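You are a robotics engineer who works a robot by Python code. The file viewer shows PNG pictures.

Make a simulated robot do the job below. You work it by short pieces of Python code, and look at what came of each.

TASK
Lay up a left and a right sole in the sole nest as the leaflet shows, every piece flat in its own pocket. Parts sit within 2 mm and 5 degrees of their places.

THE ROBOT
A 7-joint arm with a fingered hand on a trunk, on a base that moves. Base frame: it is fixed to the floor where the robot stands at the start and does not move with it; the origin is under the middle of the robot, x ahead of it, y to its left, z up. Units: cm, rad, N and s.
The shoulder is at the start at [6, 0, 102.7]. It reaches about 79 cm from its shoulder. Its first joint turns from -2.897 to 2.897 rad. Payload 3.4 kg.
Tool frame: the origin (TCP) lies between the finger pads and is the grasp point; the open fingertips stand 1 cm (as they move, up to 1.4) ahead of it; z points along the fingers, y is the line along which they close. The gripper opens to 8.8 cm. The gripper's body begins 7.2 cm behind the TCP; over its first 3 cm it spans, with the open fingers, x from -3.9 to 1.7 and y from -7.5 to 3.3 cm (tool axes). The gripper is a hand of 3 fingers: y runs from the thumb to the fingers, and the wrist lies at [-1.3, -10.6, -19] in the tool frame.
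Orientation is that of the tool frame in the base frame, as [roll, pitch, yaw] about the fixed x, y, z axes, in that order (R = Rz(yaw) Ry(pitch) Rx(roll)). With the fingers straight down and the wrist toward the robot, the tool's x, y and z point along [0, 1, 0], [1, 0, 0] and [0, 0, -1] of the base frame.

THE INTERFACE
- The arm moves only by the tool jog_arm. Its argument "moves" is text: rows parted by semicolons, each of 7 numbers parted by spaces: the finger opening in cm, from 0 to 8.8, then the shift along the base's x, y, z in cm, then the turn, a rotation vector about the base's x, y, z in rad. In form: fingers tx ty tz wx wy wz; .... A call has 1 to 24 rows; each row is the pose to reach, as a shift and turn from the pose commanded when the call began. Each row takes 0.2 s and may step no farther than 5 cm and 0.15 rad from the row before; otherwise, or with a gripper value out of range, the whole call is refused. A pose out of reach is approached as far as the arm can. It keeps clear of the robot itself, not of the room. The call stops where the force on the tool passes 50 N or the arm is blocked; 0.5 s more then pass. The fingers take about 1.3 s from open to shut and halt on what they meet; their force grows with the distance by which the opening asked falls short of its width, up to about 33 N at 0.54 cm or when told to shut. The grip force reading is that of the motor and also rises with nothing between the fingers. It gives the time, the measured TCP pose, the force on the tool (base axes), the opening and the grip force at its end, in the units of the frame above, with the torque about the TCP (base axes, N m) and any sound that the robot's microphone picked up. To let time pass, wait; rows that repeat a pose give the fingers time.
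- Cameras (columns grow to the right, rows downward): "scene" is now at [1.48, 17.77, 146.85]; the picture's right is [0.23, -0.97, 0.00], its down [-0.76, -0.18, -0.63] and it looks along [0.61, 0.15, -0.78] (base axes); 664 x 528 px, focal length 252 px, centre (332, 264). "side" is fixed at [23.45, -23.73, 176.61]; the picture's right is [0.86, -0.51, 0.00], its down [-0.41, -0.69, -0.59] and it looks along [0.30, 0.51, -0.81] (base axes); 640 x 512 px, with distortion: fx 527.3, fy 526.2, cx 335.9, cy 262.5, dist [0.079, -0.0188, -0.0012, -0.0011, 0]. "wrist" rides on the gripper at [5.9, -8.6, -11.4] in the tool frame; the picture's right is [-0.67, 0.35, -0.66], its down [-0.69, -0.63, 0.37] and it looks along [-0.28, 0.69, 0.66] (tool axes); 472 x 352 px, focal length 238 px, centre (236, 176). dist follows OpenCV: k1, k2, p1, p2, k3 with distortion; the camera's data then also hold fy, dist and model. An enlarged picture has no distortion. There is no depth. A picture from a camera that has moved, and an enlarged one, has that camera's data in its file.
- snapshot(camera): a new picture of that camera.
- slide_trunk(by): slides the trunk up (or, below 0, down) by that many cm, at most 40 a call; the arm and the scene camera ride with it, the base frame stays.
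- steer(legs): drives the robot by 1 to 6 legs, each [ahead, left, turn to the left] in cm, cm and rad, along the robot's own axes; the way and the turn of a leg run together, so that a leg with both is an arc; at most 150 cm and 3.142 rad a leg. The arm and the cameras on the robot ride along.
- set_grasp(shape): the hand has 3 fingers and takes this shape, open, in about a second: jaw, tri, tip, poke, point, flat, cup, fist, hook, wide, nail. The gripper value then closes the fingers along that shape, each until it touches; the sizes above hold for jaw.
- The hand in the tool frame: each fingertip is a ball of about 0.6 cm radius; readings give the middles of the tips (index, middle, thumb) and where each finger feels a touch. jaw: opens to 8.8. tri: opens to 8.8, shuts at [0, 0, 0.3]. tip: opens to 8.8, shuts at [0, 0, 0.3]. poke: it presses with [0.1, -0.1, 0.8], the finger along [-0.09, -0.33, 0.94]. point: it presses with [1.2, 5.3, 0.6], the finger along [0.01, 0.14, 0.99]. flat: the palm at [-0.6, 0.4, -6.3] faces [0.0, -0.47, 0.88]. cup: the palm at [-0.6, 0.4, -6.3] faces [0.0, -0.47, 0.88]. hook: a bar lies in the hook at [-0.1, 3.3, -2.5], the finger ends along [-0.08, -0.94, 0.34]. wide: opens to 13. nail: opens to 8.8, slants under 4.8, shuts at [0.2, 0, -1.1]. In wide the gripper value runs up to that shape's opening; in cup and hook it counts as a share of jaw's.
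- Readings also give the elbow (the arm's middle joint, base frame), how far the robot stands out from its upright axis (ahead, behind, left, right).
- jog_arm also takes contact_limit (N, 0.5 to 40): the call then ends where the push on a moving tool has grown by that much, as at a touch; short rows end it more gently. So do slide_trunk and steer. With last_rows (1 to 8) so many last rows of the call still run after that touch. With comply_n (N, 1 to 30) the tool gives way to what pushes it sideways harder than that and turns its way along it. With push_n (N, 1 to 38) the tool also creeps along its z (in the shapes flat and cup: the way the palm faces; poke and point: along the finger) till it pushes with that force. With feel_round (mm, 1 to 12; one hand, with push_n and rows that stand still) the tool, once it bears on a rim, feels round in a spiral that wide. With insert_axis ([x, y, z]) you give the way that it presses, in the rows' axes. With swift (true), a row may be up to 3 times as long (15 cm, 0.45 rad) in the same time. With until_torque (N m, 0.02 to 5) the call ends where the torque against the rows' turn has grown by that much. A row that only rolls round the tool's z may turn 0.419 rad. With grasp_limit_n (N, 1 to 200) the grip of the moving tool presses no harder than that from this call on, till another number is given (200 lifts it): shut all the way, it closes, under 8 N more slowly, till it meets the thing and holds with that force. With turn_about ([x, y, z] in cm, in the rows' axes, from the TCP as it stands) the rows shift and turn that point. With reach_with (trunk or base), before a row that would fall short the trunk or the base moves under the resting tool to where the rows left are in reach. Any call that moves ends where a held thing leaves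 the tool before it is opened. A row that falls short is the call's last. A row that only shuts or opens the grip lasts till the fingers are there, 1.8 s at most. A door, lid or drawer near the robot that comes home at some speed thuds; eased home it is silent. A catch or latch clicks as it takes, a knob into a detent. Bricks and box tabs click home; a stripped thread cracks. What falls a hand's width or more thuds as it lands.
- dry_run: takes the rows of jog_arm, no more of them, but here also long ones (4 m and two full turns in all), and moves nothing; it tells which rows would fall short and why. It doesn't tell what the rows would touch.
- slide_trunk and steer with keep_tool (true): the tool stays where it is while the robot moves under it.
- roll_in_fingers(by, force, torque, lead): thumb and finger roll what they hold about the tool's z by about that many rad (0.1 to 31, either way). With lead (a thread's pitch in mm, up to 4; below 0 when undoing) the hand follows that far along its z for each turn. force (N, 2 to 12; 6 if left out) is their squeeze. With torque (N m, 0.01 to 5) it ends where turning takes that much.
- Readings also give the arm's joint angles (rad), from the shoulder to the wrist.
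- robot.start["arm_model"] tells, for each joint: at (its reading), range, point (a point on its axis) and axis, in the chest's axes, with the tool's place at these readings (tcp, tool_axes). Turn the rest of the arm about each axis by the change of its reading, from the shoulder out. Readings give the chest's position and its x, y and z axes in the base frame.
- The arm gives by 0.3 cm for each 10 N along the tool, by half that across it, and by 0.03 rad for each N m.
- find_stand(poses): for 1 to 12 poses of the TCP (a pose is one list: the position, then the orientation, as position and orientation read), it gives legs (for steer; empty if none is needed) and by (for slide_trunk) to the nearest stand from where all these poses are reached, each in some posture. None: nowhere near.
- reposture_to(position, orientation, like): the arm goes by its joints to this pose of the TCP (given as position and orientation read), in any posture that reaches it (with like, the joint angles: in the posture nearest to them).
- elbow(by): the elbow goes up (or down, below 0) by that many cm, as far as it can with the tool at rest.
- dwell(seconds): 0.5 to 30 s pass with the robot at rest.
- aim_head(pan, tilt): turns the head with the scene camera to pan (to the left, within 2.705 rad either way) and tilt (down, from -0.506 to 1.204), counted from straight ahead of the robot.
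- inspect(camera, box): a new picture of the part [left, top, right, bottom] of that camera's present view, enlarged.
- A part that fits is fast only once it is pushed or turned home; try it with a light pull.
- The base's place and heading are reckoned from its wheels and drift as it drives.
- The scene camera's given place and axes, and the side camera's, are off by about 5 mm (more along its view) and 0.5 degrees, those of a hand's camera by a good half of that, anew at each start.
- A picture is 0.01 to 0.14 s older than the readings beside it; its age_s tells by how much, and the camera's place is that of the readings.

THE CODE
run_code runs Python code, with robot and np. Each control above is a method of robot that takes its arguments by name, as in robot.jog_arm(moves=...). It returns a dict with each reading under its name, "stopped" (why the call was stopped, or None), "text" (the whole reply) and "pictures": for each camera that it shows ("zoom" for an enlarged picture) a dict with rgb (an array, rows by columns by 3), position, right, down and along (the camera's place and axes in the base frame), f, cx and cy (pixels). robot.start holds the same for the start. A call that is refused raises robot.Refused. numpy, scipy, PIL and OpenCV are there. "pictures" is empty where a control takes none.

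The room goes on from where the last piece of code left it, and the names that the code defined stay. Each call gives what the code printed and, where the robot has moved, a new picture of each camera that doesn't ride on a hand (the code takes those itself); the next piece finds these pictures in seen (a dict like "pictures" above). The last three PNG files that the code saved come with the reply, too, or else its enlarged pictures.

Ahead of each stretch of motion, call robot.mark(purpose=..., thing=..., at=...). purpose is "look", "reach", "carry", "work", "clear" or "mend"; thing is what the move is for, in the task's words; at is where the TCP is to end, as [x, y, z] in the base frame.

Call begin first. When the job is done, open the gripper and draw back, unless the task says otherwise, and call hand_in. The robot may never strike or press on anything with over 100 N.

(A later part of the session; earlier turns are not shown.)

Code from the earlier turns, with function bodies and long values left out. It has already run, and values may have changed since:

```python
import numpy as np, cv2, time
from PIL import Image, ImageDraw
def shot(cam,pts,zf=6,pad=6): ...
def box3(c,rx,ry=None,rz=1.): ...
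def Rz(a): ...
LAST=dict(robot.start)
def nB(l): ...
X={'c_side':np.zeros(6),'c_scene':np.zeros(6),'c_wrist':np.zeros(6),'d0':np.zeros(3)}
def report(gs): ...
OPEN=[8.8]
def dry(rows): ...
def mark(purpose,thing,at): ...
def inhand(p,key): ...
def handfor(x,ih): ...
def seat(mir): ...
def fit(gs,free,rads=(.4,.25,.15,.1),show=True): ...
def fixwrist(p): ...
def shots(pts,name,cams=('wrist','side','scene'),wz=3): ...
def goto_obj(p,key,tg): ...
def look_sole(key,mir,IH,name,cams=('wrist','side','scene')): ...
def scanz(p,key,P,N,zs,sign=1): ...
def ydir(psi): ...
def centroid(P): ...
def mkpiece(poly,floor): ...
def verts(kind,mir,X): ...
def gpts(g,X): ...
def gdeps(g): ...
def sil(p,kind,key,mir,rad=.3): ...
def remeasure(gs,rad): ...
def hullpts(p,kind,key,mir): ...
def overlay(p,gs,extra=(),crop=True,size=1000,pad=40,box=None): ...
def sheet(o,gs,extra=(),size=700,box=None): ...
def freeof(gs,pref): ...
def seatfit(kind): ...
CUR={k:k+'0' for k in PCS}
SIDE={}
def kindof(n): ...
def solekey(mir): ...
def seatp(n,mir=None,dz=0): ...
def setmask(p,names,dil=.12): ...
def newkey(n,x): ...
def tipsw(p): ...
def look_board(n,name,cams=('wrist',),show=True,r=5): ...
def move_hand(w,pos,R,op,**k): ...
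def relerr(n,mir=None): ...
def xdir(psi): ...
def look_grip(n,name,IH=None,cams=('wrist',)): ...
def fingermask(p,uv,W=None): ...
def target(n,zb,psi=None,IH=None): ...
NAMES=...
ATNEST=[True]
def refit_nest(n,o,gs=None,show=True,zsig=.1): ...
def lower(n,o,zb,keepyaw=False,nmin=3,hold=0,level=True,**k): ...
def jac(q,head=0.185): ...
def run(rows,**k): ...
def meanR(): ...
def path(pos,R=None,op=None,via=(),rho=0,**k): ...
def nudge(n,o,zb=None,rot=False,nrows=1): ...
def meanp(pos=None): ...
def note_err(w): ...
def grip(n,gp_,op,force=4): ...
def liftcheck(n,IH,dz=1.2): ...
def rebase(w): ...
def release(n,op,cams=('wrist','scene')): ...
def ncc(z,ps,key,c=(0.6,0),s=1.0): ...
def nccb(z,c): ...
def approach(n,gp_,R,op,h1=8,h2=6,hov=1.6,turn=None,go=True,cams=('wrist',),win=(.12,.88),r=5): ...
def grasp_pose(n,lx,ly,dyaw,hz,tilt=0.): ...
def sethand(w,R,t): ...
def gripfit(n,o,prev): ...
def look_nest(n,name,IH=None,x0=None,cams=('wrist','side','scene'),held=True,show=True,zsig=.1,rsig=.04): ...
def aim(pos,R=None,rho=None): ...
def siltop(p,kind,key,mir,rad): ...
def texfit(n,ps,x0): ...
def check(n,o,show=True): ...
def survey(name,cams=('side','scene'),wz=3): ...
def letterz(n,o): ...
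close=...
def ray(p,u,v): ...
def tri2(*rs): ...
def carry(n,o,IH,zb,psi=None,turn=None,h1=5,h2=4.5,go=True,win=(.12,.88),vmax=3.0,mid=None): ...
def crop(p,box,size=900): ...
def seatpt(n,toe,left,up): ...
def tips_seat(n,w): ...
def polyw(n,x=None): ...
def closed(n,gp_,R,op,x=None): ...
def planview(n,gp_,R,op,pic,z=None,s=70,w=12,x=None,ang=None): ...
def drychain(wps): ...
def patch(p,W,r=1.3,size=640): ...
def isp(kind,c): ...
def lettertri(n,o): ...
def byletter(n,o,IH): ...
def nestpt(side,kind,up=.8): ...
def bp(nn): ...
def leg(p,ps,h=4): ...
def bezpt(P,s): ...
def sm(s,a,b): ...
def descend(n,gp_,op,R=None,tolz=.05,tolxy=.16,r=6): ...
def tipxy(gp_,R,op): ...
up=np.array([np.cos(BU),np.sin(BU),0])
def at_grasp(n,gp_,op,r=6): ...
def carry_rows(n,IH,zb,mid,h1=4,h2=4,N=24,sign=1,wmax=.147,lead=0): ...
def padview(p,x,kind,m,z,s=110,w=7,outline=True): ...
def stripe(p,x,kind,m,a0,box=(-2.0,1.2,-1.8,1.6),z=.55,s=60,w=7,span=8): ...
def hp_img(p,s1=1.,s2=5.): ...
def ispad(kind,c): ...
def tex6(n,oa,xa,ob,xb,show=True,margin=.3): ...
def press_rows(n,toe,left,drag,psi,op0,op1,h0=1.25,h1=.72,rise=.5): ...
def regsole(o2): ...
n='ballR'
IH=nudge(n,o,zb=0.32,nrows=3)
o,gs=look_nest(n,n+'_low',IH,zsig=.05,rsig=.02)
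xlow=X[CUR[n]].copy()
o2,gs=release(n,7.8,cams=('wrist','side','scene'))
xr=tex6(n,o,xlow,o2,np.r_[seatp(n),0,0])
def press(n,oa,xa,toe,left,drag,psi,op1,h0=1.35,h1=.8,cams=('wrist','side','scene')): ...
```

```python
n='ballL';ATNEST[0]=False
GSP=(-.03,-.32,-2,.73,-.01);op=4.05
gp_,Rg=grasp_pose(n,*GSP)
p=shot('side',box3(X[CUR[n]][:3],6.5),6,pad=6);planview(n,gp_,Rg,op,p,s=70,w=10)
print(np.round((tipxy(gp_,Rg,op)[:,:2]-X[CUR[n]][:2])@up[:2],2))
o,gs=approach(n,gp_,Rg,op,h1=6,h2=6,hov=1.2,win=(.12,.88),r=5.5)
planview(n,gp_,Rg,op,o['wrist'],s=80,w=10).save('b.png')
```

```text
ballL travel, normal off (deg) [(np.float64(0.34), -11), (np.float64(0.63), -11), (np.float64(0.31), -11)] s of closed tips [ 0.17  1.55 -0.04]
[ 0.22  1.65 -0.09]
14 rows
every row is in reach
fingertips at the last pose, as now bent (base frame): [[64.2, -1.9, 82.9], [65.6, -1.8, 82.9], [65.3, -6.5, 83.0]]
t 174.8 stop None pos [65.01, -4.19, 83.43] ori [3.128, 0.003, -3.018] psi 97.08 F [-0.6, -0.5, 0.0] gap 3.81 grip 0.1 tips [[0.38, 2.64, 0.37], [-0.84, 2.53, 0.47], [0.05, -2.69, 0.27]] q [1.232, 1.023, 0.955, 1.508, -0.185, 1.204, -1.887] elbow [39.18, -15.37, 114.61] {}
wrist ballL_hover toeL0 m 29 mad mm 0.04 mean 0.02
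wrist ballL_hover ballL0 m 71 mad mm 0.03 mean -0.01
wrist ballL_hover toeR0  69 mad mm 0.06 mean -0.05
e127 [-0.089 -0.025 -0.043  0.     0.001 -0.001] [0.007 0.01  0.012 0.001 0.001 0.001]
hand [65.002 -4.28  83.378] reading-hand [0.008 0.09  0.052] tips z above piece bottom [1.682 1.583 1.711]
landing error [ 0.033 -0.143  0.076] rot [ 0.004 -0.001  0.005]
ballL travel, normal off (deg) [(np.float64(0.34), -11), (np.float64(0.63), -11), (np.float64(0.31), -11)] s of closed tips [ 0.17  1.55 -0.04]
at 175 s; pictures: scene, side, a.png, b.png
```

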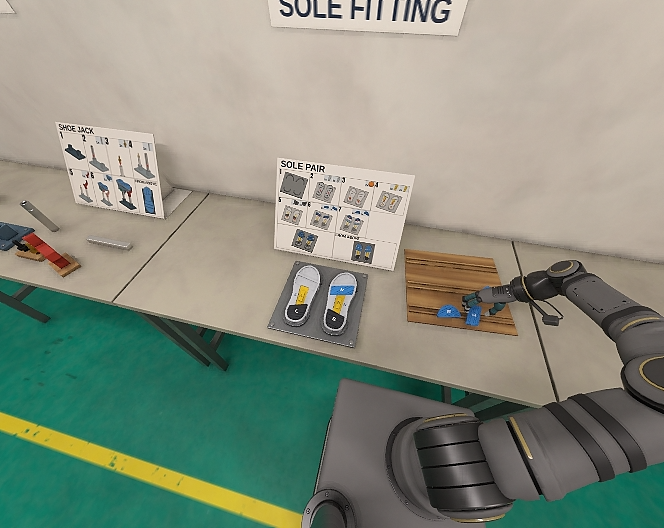

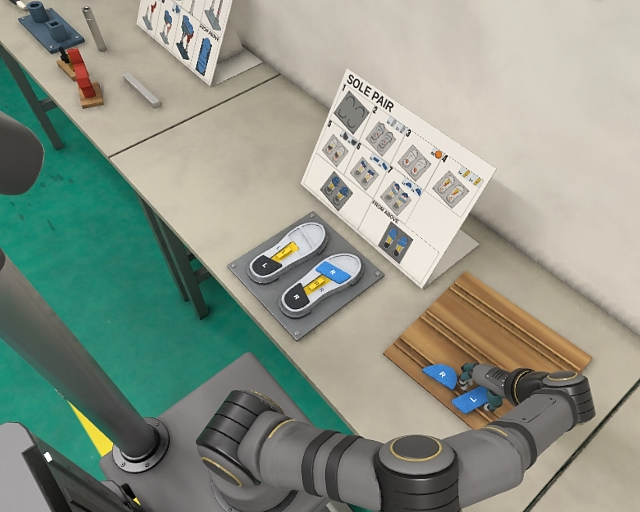

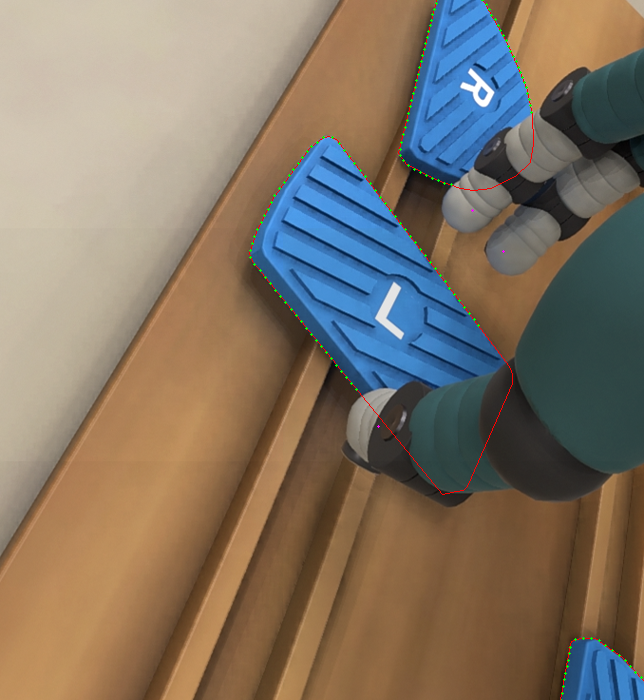

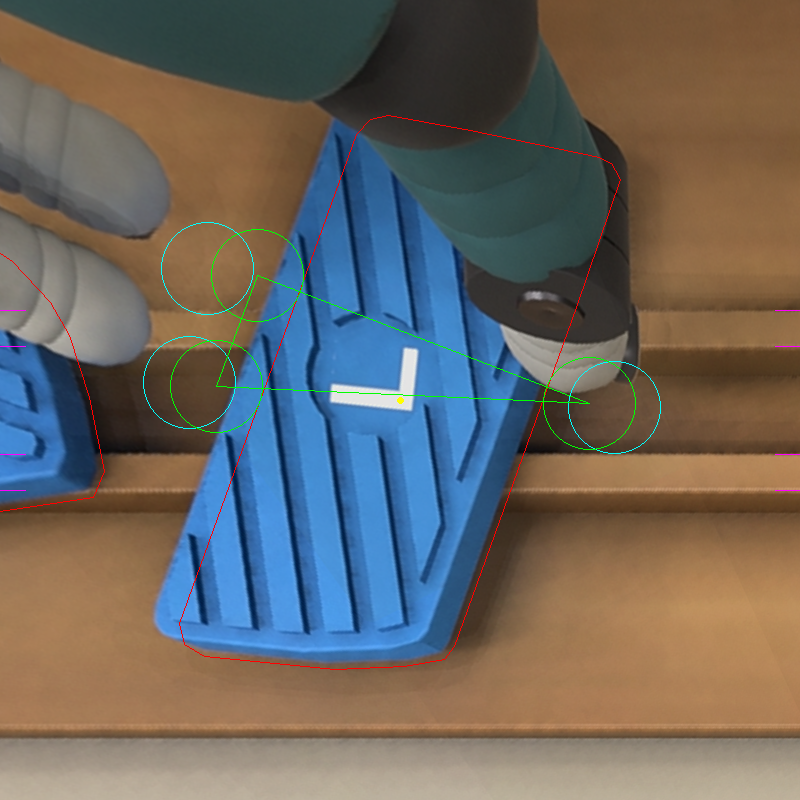

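```python
gp_=gp_-up*.02
o,e,ok=descend(n,gp_,op);print(ok,LAST['force'],LAST.get('touch'))
```

```text
t 175.8 stop None pos [65.03, -4.21, 82.09] ori [3.128, 0.003, -3.018] psi 97.08 F [0.1, 0.4, -0.3] gap 3.81 grip 0.1 tips [[0.38, 2.64, 0.37], [-0.84, 2.53, 0.47], [0.05, -2.69, 0.27]] q [1.223, 1.045, 0.939, 1.51, -0.195, 1.182, -1.895] elbow [39.42, -15.5, 114.13] {}
hand [64.977 -4.187 82.107] reading-hand [ 0.053 -0.023 -0.017] tips z above piece bottom [0.411 0.312 0.439]
landing error [ 0.043 -0.111  0.04 ] rot [ 0.003 -0.001  0.005]
error at grasp pose [ 0.027 -0.045  0.005]
tips s (read) [ 0.322  1.513 -0.134] (nominal) [ 0.204  1.628 -0.078] heights [0.409 0.473 0.459]
True [0.1, 0.4, -0.3] None
at 176 s; pictures: scene, side, a.png
```

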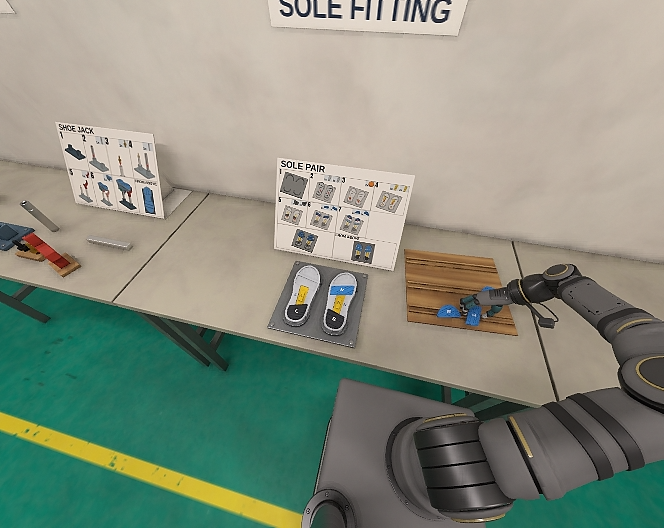

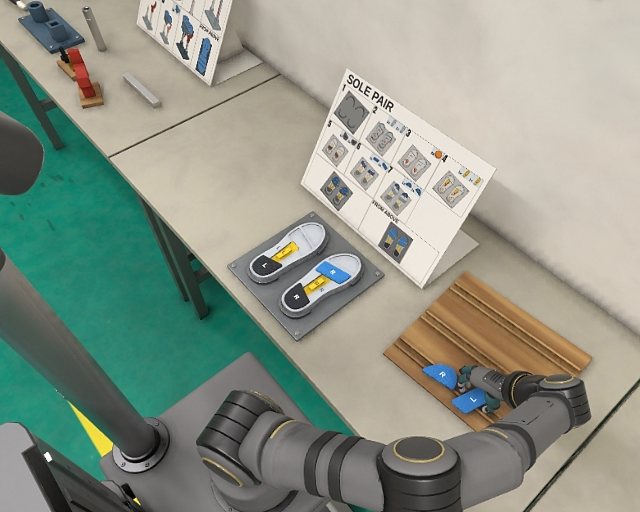

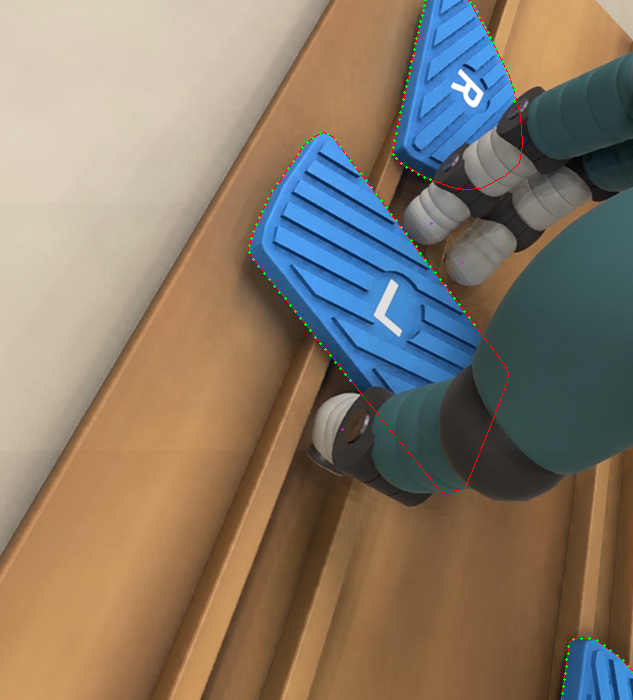

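```python
o,gs,IH=close(n,5,o['wrist'])
```

```text
t 177.4 stop None pos [65.03, -4.22, 82.07] ori [3.128, 0.003, -3.018] psi 97.08 F [1.7, 0.1, 0.0] gap 2.66 grip 3.5 tips [[0.53, 1.99, 0.4], [-1.0, 1.77, 0.34], [-0.1, -2.24, 0.29]] q [1.223, 1.045, 0.939, 1.51, -0.195, 1.182, -1.895] elbow [39.42, -15.5, 114.13] {'touch': [[0.51, 1.6, 0.31], [-0.77, 1.49, 0.5], [-0.12, -1.68, 0.29]]}
wrist ballL_grip ballL_54 m 68 mad mm 0.03 mean -0.01
ballL_54 [64.714 -4.26  81.379  1.788 -0.    -0.002] [0.008 0.014 0.016 0.005 0.004 0.005]
moved [ 0.066 -0.105  0.018  0.064] in hand [ 0.272 -0.05   0.726] tips above bottom [0.353 0.413 0.407] touch above bottom [0.44, 0.25, 0.41]
at 177 s; pictures: scene, side, a.png
```

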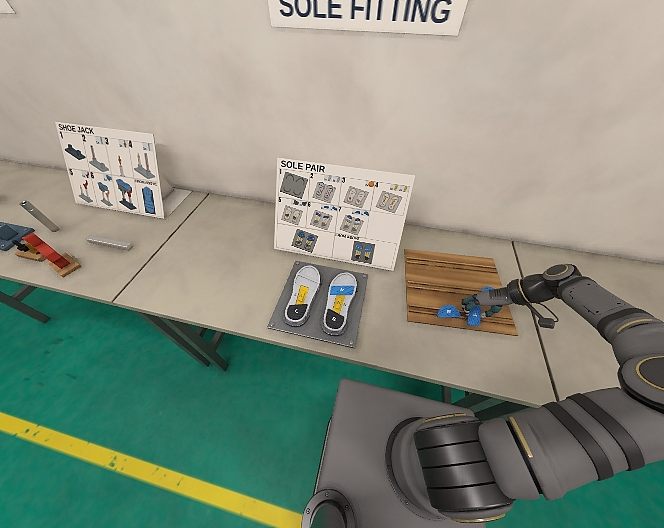

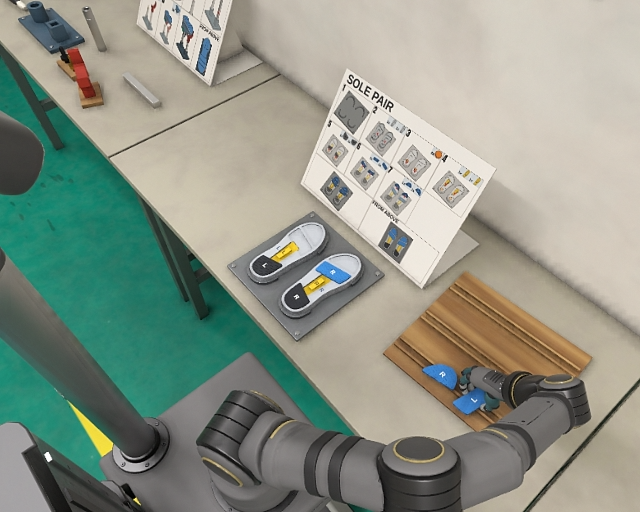

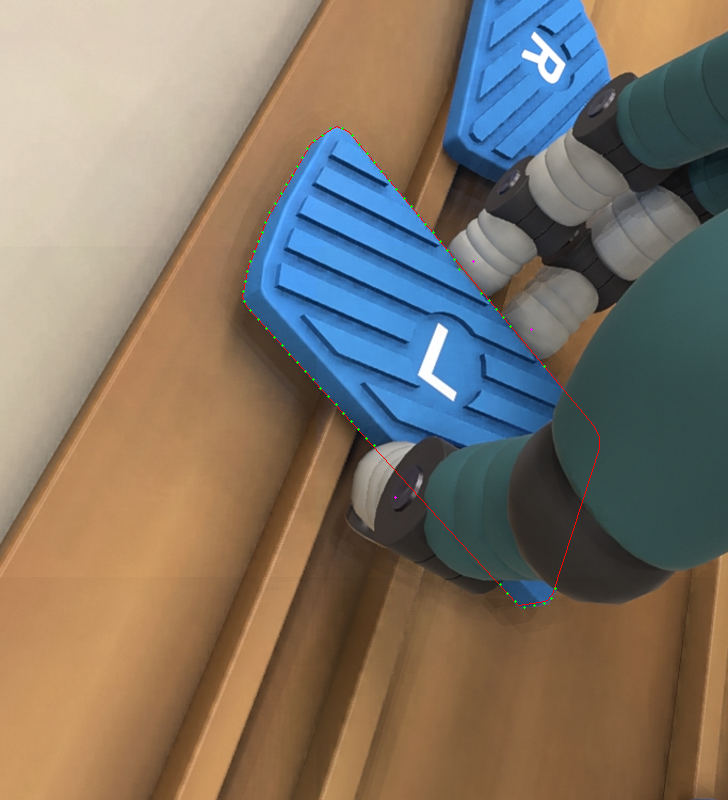

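```python
SIDE[n]=1;o,I2,k=liftcheck(n,IH,dz=1.8)
```

```text
t 178.8 stop None pos [64.9, -3.98, 83.85] ori [3.128, 0.003, -3.018] psi 97.08 F [-0.2, -0.7, -0.5] gap 2.62 grip 3.8 tips [[0.53, 1.99, 0.4], [-1.0, 1.77, 0.34], [-0.11, -2.26, 0.2]] q [1.236, 1.007, 0.96, 1.515, -0.176, 1.208, -1.883] elbow [38.83, -15.21, 115.08] {'touch': [[0.47, 1.57, 0.32], [-0.91, 1.46, 0.28], [-0.1, -1.67, 0.29]]}
before refit wrist ballL_lift ballL_55 m 67 mad mm 0.25 mean -0.07
wrist ballL_lift ballL_55 m 67 mad mm 0.03 mean 0.00
ballL_55 [64.685 -4.198 83.208  1.786 -0.021 -0.028] [0.009 0.021 0.026 0.007 0.007 0.009]
in hand change [ 0.003 -0.032 -0.023] [ 1.376 -1.287  0.07 ]
at 179 s; pictures: scene, side, b.png
```

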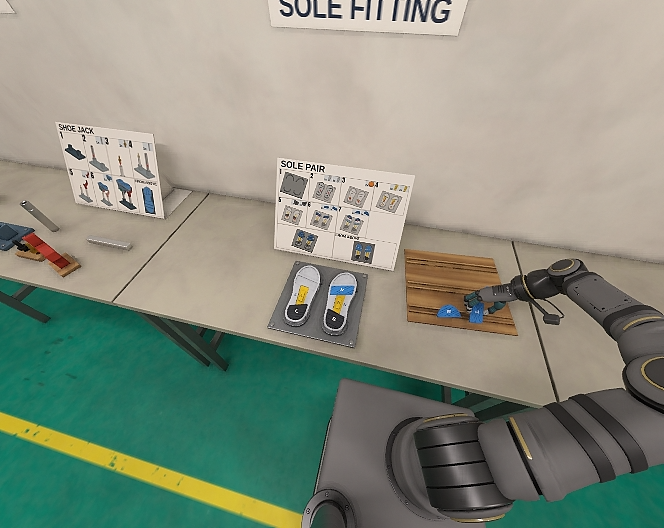

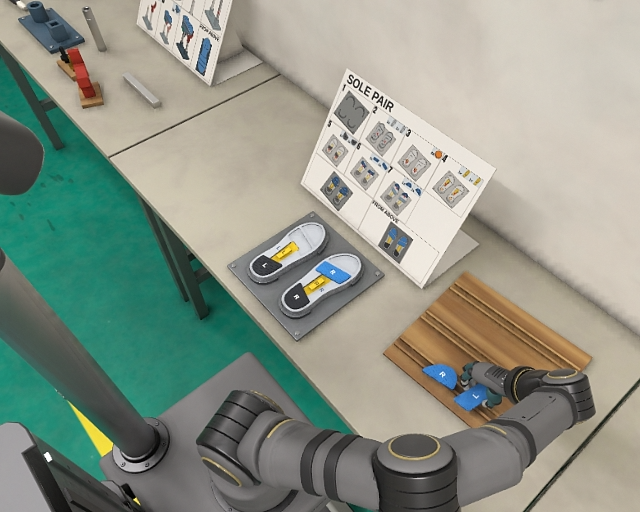

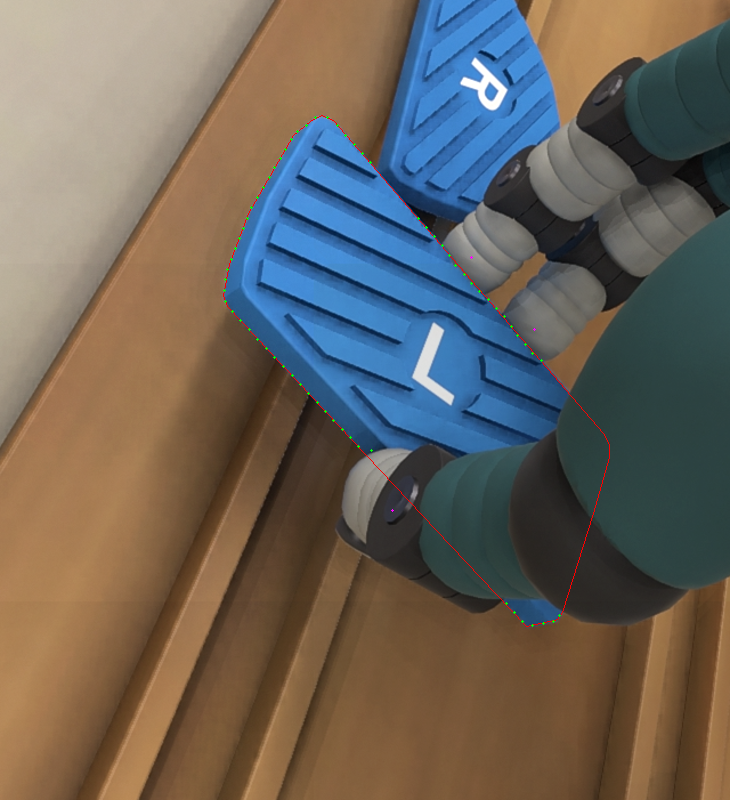

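```python
IH=I2
rows,t=carry_rows(n,IH,1.1,[63,20,89],h1=4,h2=4,N=23,sign=-1,lead=1);print(np.round(np.array(rows)[:,1:4]+LAST['position'],1).tolist());d=dry(rows)
if 'every row' in d['text']:
    mark('carry',NAMES[n],t-[0,0,1.1]);ATNEST[0]=True;r=run(rows)
    o,gs=look_nest(n,n+'_hover',IH,cams=('wrist','side'),zsig=.15,rsig=.05);note_err(o['wrist']);lettertri(n,o)
```

```text
turn -91.55276799410565 per row 0.08877206893397933 cm per row 2.6984413160567504 ramp 5
[[64.9, -3.8, 84.4], [64.8, -2.9, 85.2], [64.6, -1.2, 85.8], [64.3, 1.1, 86.4], [63.9, 3.7, 86.9], [63.5, 6.4, 87.2], [63.1, 9.0, 87.5], [62.6, 11.7, 87.7], [62.1, 14.3, 87.8], [61.5, 16.9, 87.9], [61.0, 19.6, 88.0], [60.4, 22.2, 88.0], [59.8, 24.8, 88.0], [59.1, 27.5, 88.0], [58.5, 30.1, 87.9], [57.8, 32.7, 87.7], [57.1, 35.3, 87.5], [56.3, 37.8, 87.2], [55.6, 40.2, 86.8], [55.0, 42.0, 86.3], [54.6, 43.3, 85.7], [54.4, 43.9, 85.1], [54.3, 44.1, 84.6]]
every row is in reach
fingertips at the last pose, as now bent (base frame): [[56.3, 44.7, 84.3], [56.3, 43.1, 84.4], [52.2, 43.7, 84.3]]
t 184.3 stop None pos [54.4, 43.93, 84.55] ori [3.096, -0.02, 1.672] psi 5.75 F [0.4, 0.7, -0.1] gap 2.58 grip 3.0 tips [[0.53, 1.91, 0.27], [-1.0, 1.77, 0.34], [-0.17, -2.19, 0.3]] q [-1.695, 0.881, -0.99, 1.756, 0.216, 0.443, 0.97] elbow [21.31, 24.41, 117.84] {'touch': [[0.56, 1.47, 0.31], [-0.94, 1.44, 0.26], [-0.11, -1.65, 0.21]]}
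wrist ballL_hover ballL_56 m 70 mad mm 0.04 mean -0.04
side ballL_hover ballL_56 m 54 mad mm 0.06 mean -0.03
sole moved [-0.014  0.014  0.    -0.002]
tips z vs sole top [1.594 1.489 1.369] in hand [ 0.261 -0.062  0.791] change [-0.014  0.019  0.089] [-2.065  2.064 -2.607]
ballL vs seat: toe 0.029 left -0.138 up 1.301 cm, yaw 3.17 deg, tilt [ 2.1 -2.3] deg, min gap -0.144, bottom vs sole top 0.79..1.17
landing error [ 0.013 -0.11  -0.03 ] rot [-0.003 -0.007  0.007]
   wrist q 0.91 offset [ 0.018 -0.012  0.   ] yaw -1.09
   side q 0.84 offset [ 0.057 -0.016  0.   ] yaw -0.05
ballL letter vs fit (toe,left,up) [ 0.037 -0.018 -0.007] [0.012, 0.012]
at 184 s; pictures: scene, side, a.png
```

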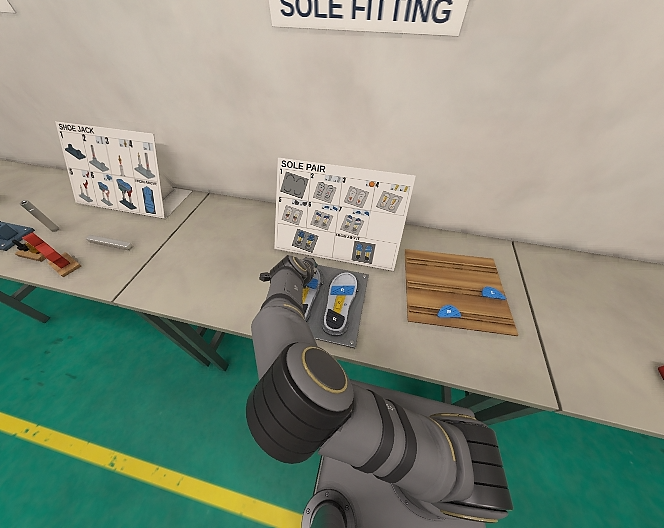

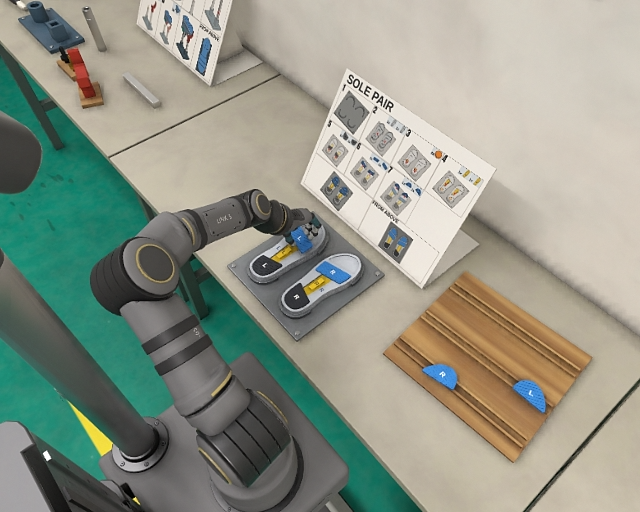

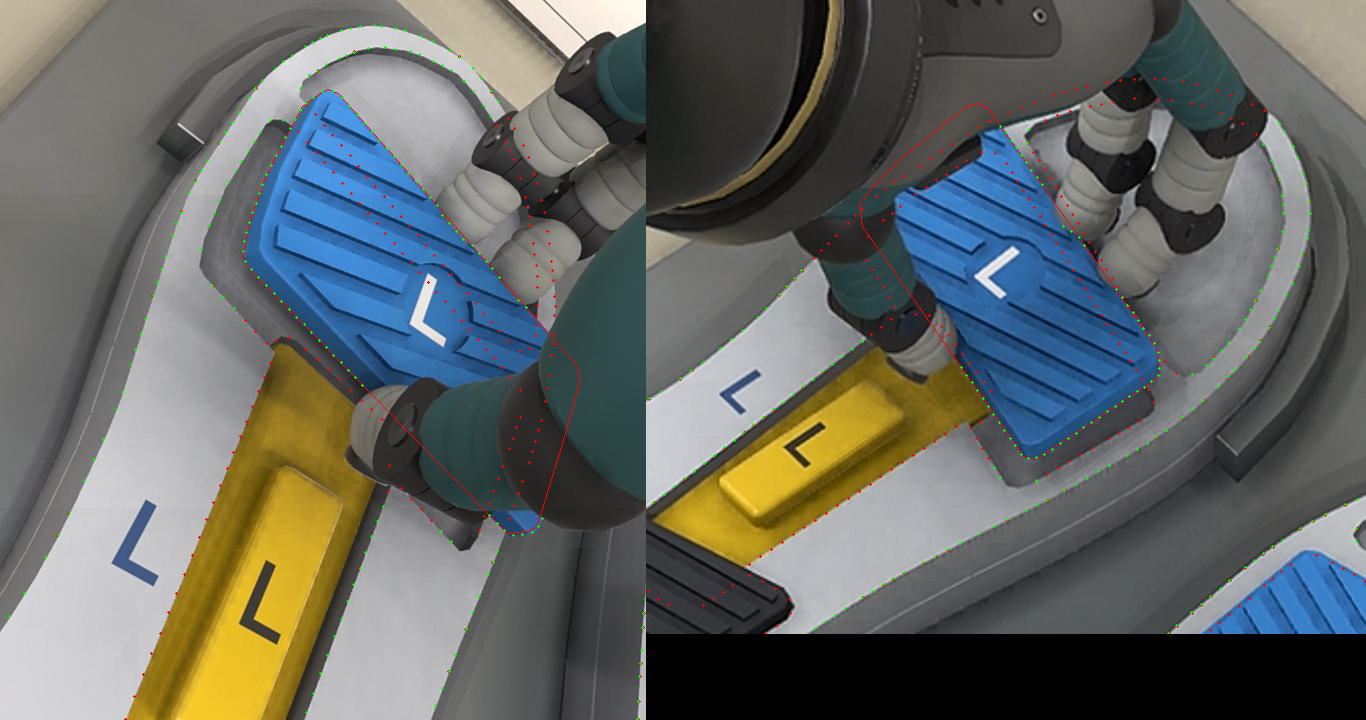

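```python
def nudge(n,o,zb=None,rot=False,nrows=1,bias=(0,0,0)):
    key=CUR[n];w=o['wrist'];IH=inhand(w,key);x=X[key]
    tg=np.r_[seatp(n),x[4:]];tg[2]=x[2] if zb is None else target(n,zb)[2]
    tg[:3]+=Rz(tg[3])@np.array([bias[0],bias[1],0]);tg[3]+=np.radians(bias[2])
    if kindof(n)[0]=='disc' or not rot: tg[3]=x[3]
    if rot=='level': tg[4:]=0
    Rh,th=handfor(tg,IH);d,dR=aim(th,Rh if rot else None);wv=dR.as_rotvec()
    print('cmd',d,wv);f=lambda k:min(1,1.6*k/nrows)
    run([[0,d[0]*f(k),d[1]*f(k),d[2]*k/nrows,*(wv*f(k))] for k in range(1,nrows+1)]);return IH
IH=nudge(n,o,zb=0.38,rot='level',nrows=3,bias=(-.01,-.02,-.7))
o,gs=look_nest(n,n+'_low',IH,cams=('wrist','side'),zsig=.08,rsig=.03);note_err(o['wrist']);lettertri(n,o);print(tips_seat(n,o['wrist']))
```

```text
cmd [-0.039  0.081 -0.608] [-0.037  0.035 -0.061]
t 185.4 stop None pos [54.29, 44.13, 84.03] ori [3.132, 0.011, 1.604] psi 1.91 F [-0.3, 0.5, -0.7] gap 2.58 grip 3.6 tips [[0.53, 1.91, 0.27], [-1.0, 1.77, 0.34], [-0.17, -2.19, 0.3]] q [-1.662, 0.927, -0.977, 1.674, 0.23, 0.557, 1.005] elbow [21.6, 25.51, 116.73] {'touch': [[0.61, 1.47, 0.25], [-0.89, 1.41, 0.25], [-0.13, -1.63, 0.26]]}
wrist ballL_low ballL_57 m 67 mad mm 0.03 mean -0.02
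side ballL_low ballL_57 m 57 mad mm 0.04 mean -0.01
sole moved [ 0.001  0.002  0.    -0.   ]
tips z vs sole top [0.945 0.894 0.889] in hand [ 0.262 -0.049  0.807] change [0.001 0.014 0.015] [-0.318  0.011 -0.122]
ballL vs seat: toe 0.010 left 0.006 up 0.715 cm, yaw -0.45 deg, tilt [ 0.  -0.7] deg, min gap 0.048, bottom vs sole top 0.37..0.42
landing error [ 0.003 -0.021  0.017] rot [-0.    -0.007  0.002]
   wrist q 0.92 offset [ 0.016 -0.019  0.   ] yaw -1.15
   side q 0.88 offset [ 0.062 -0.013  0.   ] yaw -0.09
ballL letter vs fit (toe,left,up) [ 0.034 -0.021 -0.   ] [0.015, 0.015]
[[ 1.983 -0.01   0.945]
 [ 1.619 -1.504  0.894]
 [-2.175 -0.098  0.889]]
at 185 s; pictures: scene, side, a.png
```

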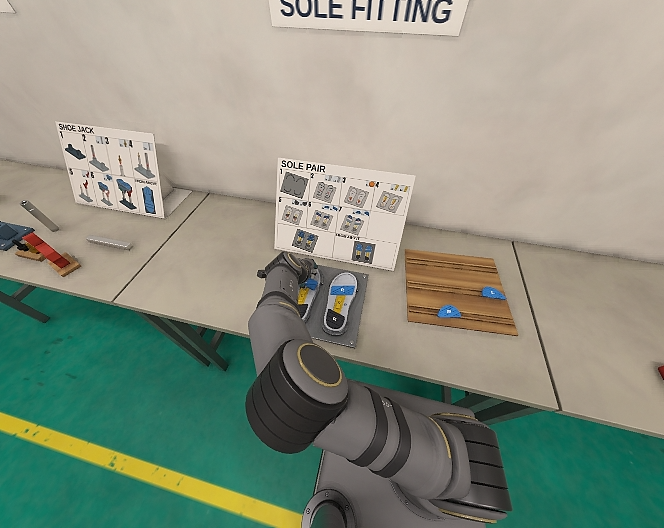

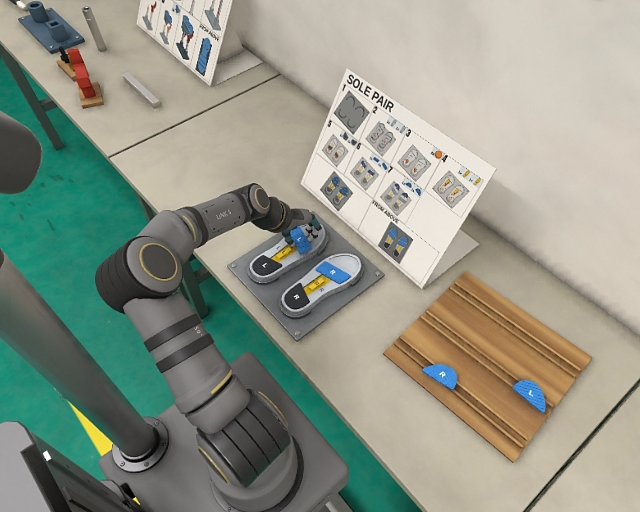

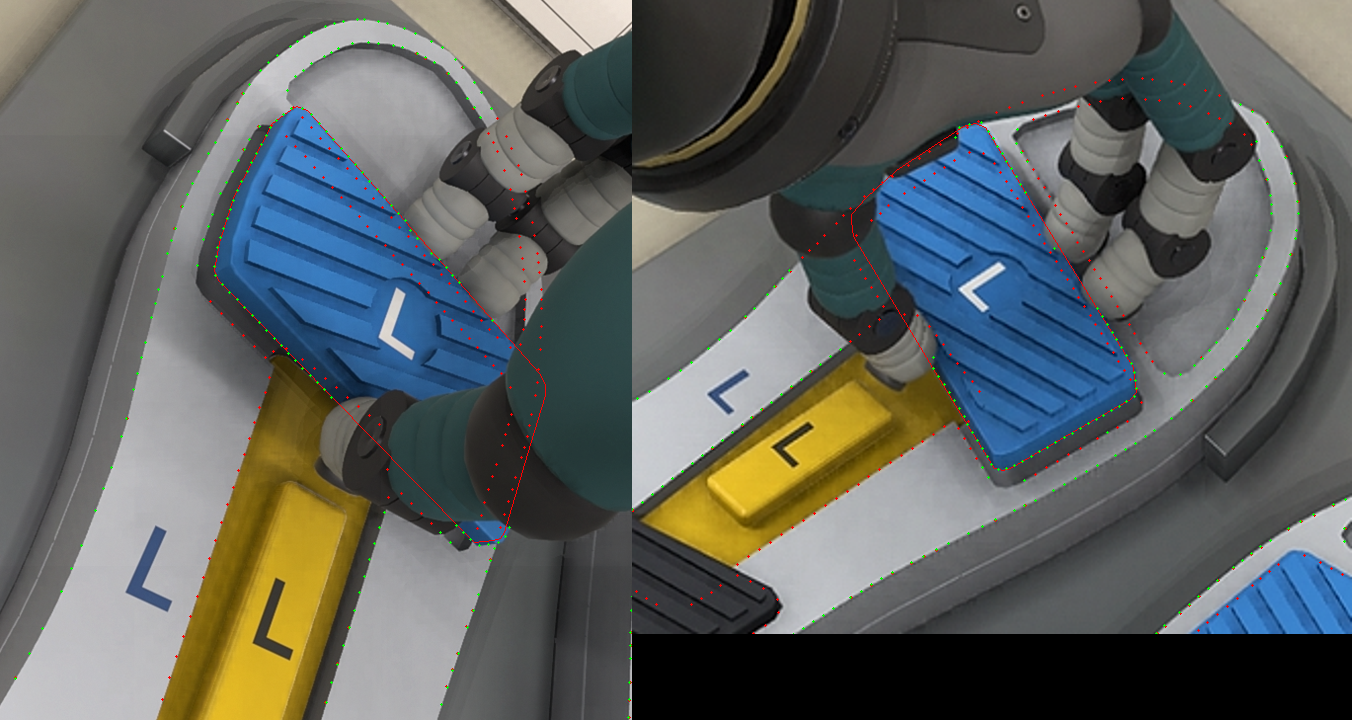

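```python
xlow=X[CUR[n]].copy()
o2,gs=release(n,3.8,cams=('wrist','side'))
res=letterz(n,o2)
xr=tex6(n,o,xlow,o2,np.r_[seatp(n),0,0])
```

```text
t 186.7 stop None pos [54.29, 44.13, 84.03] ori [3.132, 0.011, 1.604] psi 1.91 F [-0.1, -0.2, -0.1] gap 3.59 grip 0.0 tips [[0.63, 2.53, 0.42], [-0.94, 2.54, 0.37], [0.01, -2.54, 0.22]] q [-1.662, 0.927, -0.977, 1.674, 0.23, 0.557, 1.005] elbow [21.6, 25.51, 116.73] {}
   wrist q 0.93 offset [0.04  0.018 0.   ] yaw -0.76
   side q 0.88 offset [0.091 0.012 0.   ] yaw 0.10
ballL middle vs seat (toe,left,up) [ 0.066  0.01  -0.01 ] [0.017, 0.017]
[('wrist', 11083, 0.98), ('side', 15662, 0.94)]
ballL vs seat: toe 0.028 left 0.033 up -0.005 cm, yaw 0.30 deg, tilt [ 0.1 -0.3] deg, min gap 0.042, bottom vs sole top -0.34..-0.31
highest [2.412 3.099] 0.012 lowest [-2.415 -3.057] -0.021
at 187 s; pictures: scene, side, a.png
```

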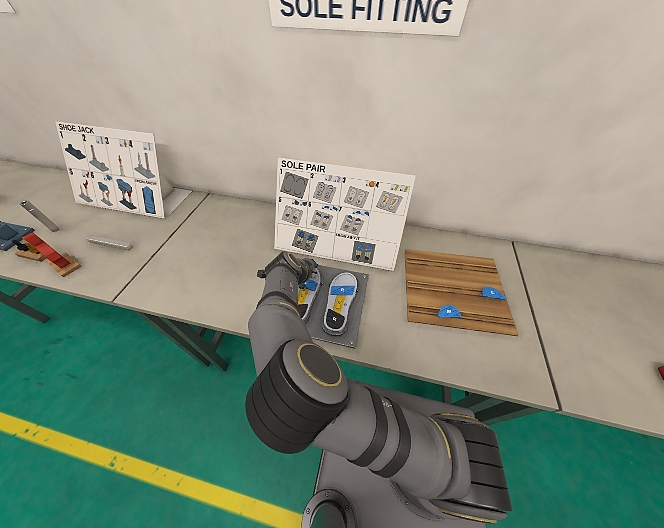

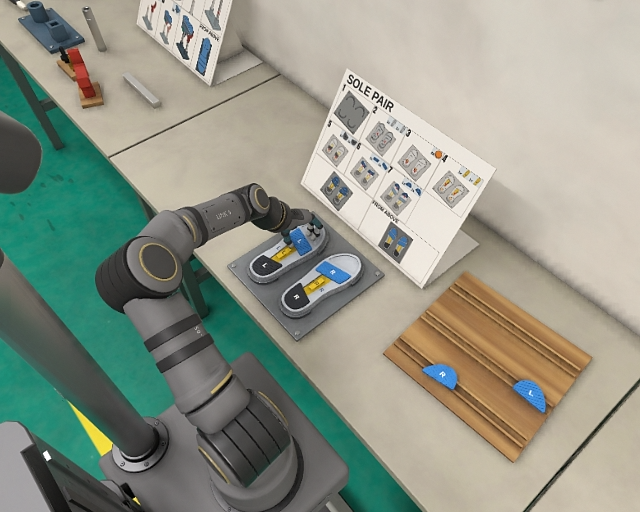

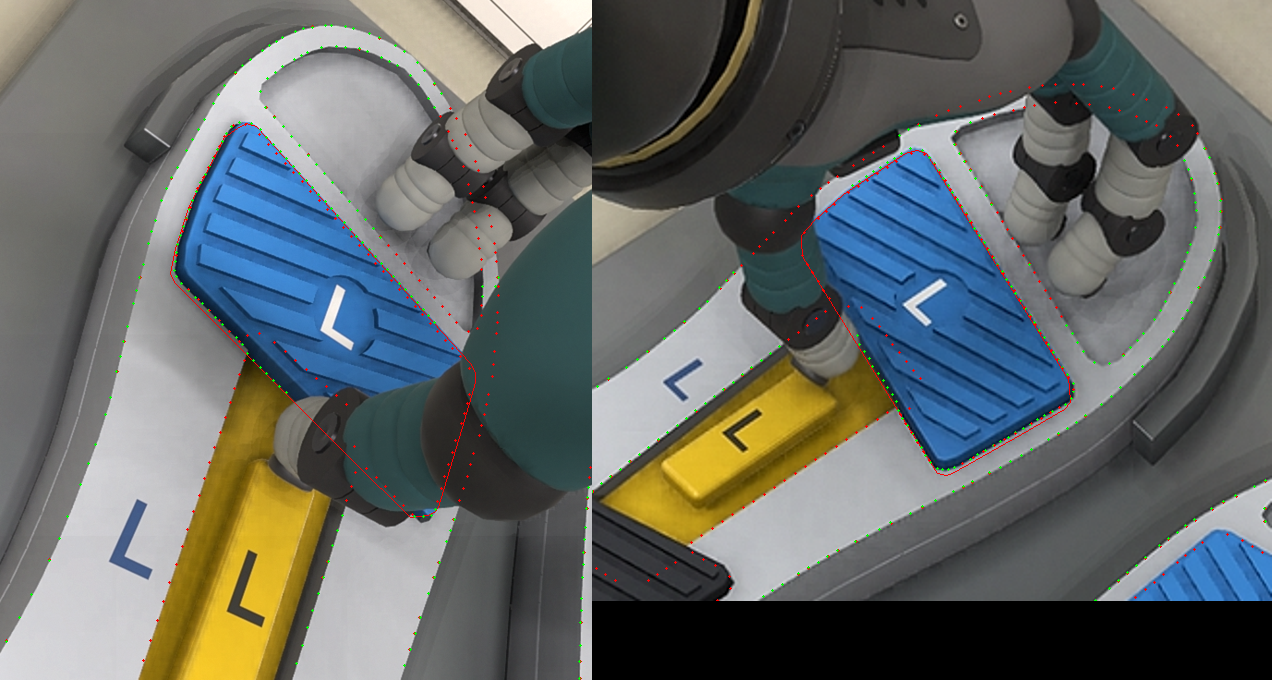

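```python
n='toeR';ATNEST[0]=False
def toe_grasp(n,v0,hz=.68):
    sg=-1 if kindof(n)[1] else 1;a=np.radians(13.75*sg);u=np.array([np.cos(a),np.sin(a)]);v=np.array([-u[1],u[0]]);l=.30*u+v0*v
    return grasp_pose(n,l[0],l[1],13.75*sg,hz,-.012)
op=4.7;gp_,Rg=toe_grasp(n,-.05)
ims=[planview(nn,*toe_grasp(nn,v0),op,shot('side',box3(X[CUR[nn]][:3],6.5),6,pad=6),s=65,w=10) for nn,v0 in(('toeR',-.05),('toeL',.25))]
Image.fromarray(np.hstack([np.array(i) for i in ims])).save('b.png')
p0=np.array(LAST['position']);t=gp_+[0,0,1.4]
rows=path(t,Rg,op,via=[p0+[0,0,6],t+[0,0,6]],win=(.12,.88),opwin=(.15,.7),vmax=3.8);print(len(rows));d=dry(rows)
if 'every row' in d['text']: o,gs=approach(n,gp_,Rg,op,h1=6,h2=6,hov=1.4,r=5.5)
```

```text
toeR travel, normal off (deg) [(np.float64(0.56), 11), (np.float64(0.43), -3), (np.float64(0.43), 0)] s of closed tips [ 2.62  2.96 -2.21]
toeL travel, normal off (deg) [(np.float64(0.41), 3), (np.float64(0.62), -21), (np.float64(0.43), 0)] s of closed tips [ 2.89  2.62 -2.22]
15
every row is in reach
fingertips at the last pose, as now bent (base frame): [[65.2, 4.1, 83.1], [65.8, 2.8, 83.1], [60.7, 1.6, 83.1]]
15 rows
every row is in reach
fingertips at the last pose, as now bent (base frame): [[65.2, 4.1, 83.1], [65.8, 2.8, 83.1], [60.7, 1.6, 83.1]]
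t 191.2 stop None pos [63.11, 2.52, 83.39] ori [3.125, -0.005, 1.991] psi 24.07 F [0.1, 0.9, -0.3] gap 4.6 grip 0.0 tips [[0.44, 2.91, 0.45], [-0.88, 2.97, 0.38], [0.03, -3.0, 0.33]] q [0.986, 0.328, 0.606, 2.316, 1.459, 0.223, -2.087] elbow [33.87, -3.22, 126.74] {}
wrist toeR_hover toeR0  67 mad mm 0.02 mean -0.00
e134 [ 0.01   0.02   0.012  0.    -0.     0.   ] [0.018 0.008 0.027 0.001 0.001 0.001]
hand [63.13   2.557 83.46 ] reading-hand [-0.02  -0.037 -0.07 ] tips z above piece bottom [1.681 1.746 1.697]
landing error [ 0.062 -0.101  0.008] rot [ 0.006 -0.003  0.003]
at 191 s; pictures: scene, side, b.png, a.png
```

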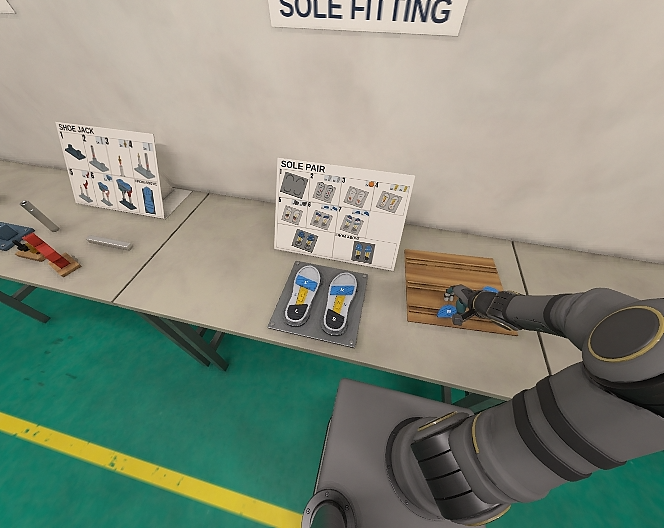

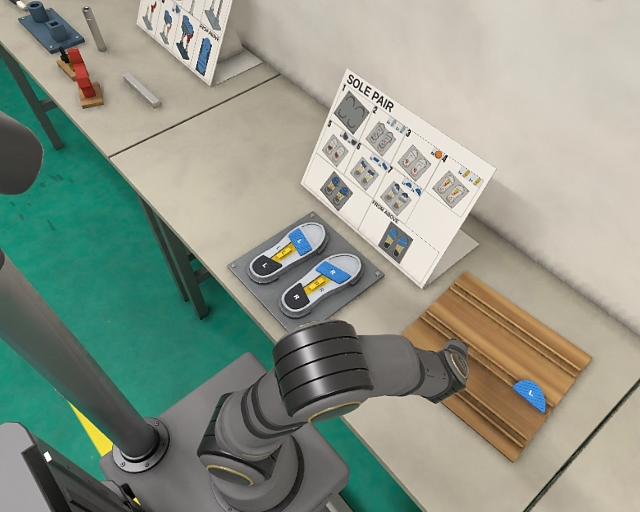

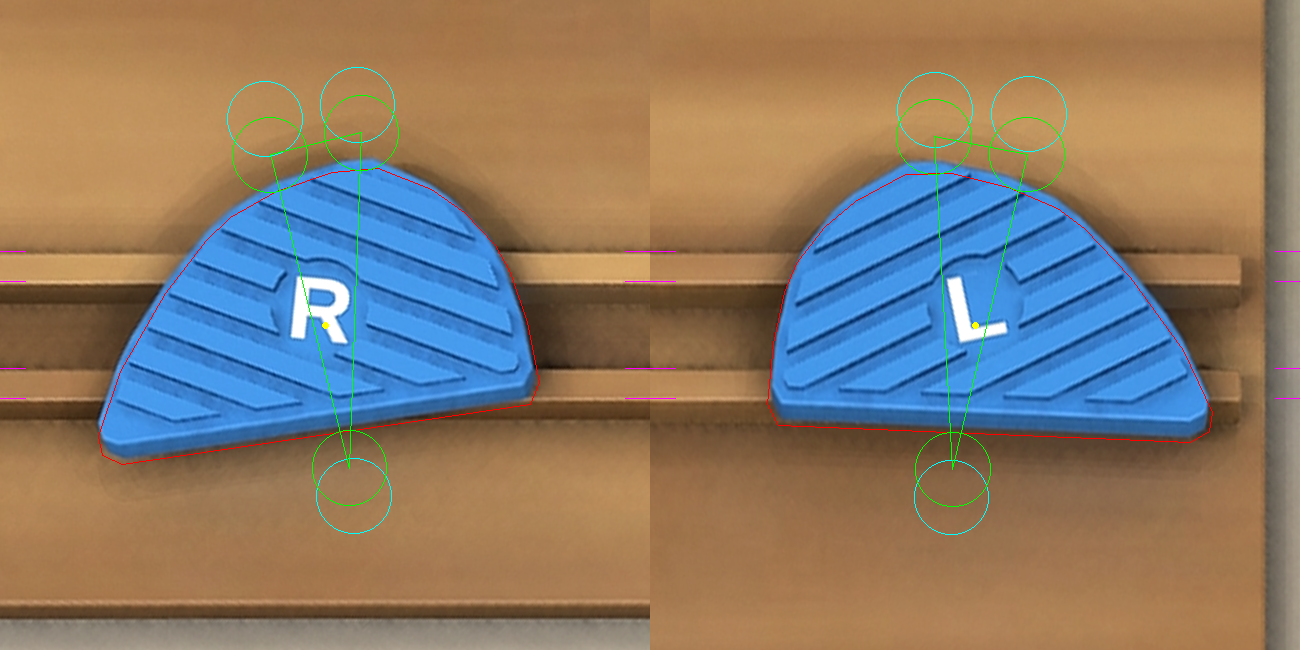

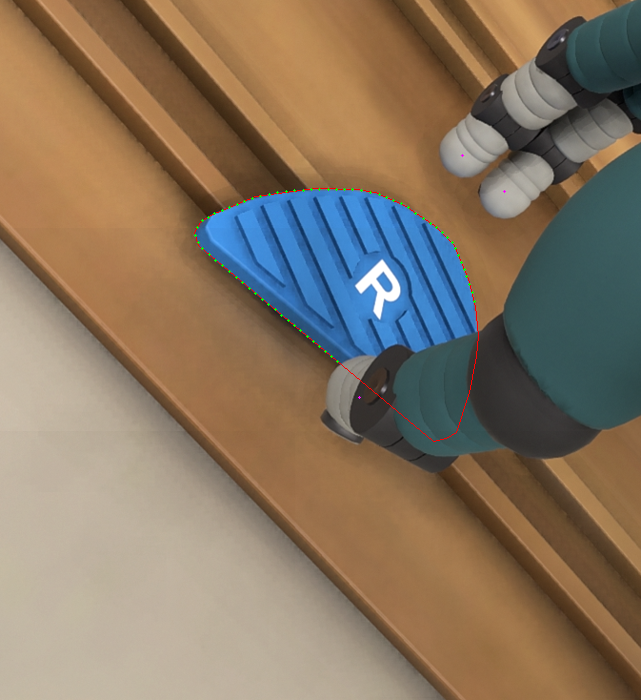

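```python
gp_,Rg=toe_grasp(n,-.07,.70)
o,e,ok=descend(n,gp_,op);print(ok)
```

```text
t 192.5 stop None pos [63.08, 2.74, 82.26] ori [3.125, -0.005, 1.991] psi 24.07 F [1.0, 0.6, -0.8] gap 4.6 grip 0.0 tips [[0.44, 2.91, 0.45], [-0.88, 2.97, 0.38], [0.03, -3.0, 0.33]] q [1.004, 0.382, 0.623, 2.32, 1.644, 0.195, -2.302] elbow [34.64, -4.18, 125.76] {}
hand [63.024  2.627 82.15 ] reading-hand [0.056 0.113 0.11 ] tips z above piece bottom [0.368 0.434 0.391]
landing error [-0.024 -0.059  0.082] rot [ 0.004 -0.002  0.002]
error at grasp pose [-0.052 -0.012  0.078]
tips s (read) [ 3.072  3.327 -2.712] (nominal) [ 3.121  3.335 -2.679] heights [0.468 0.523 0.49 ]
False
at 193 s; pictures: scene, side, a.png
```

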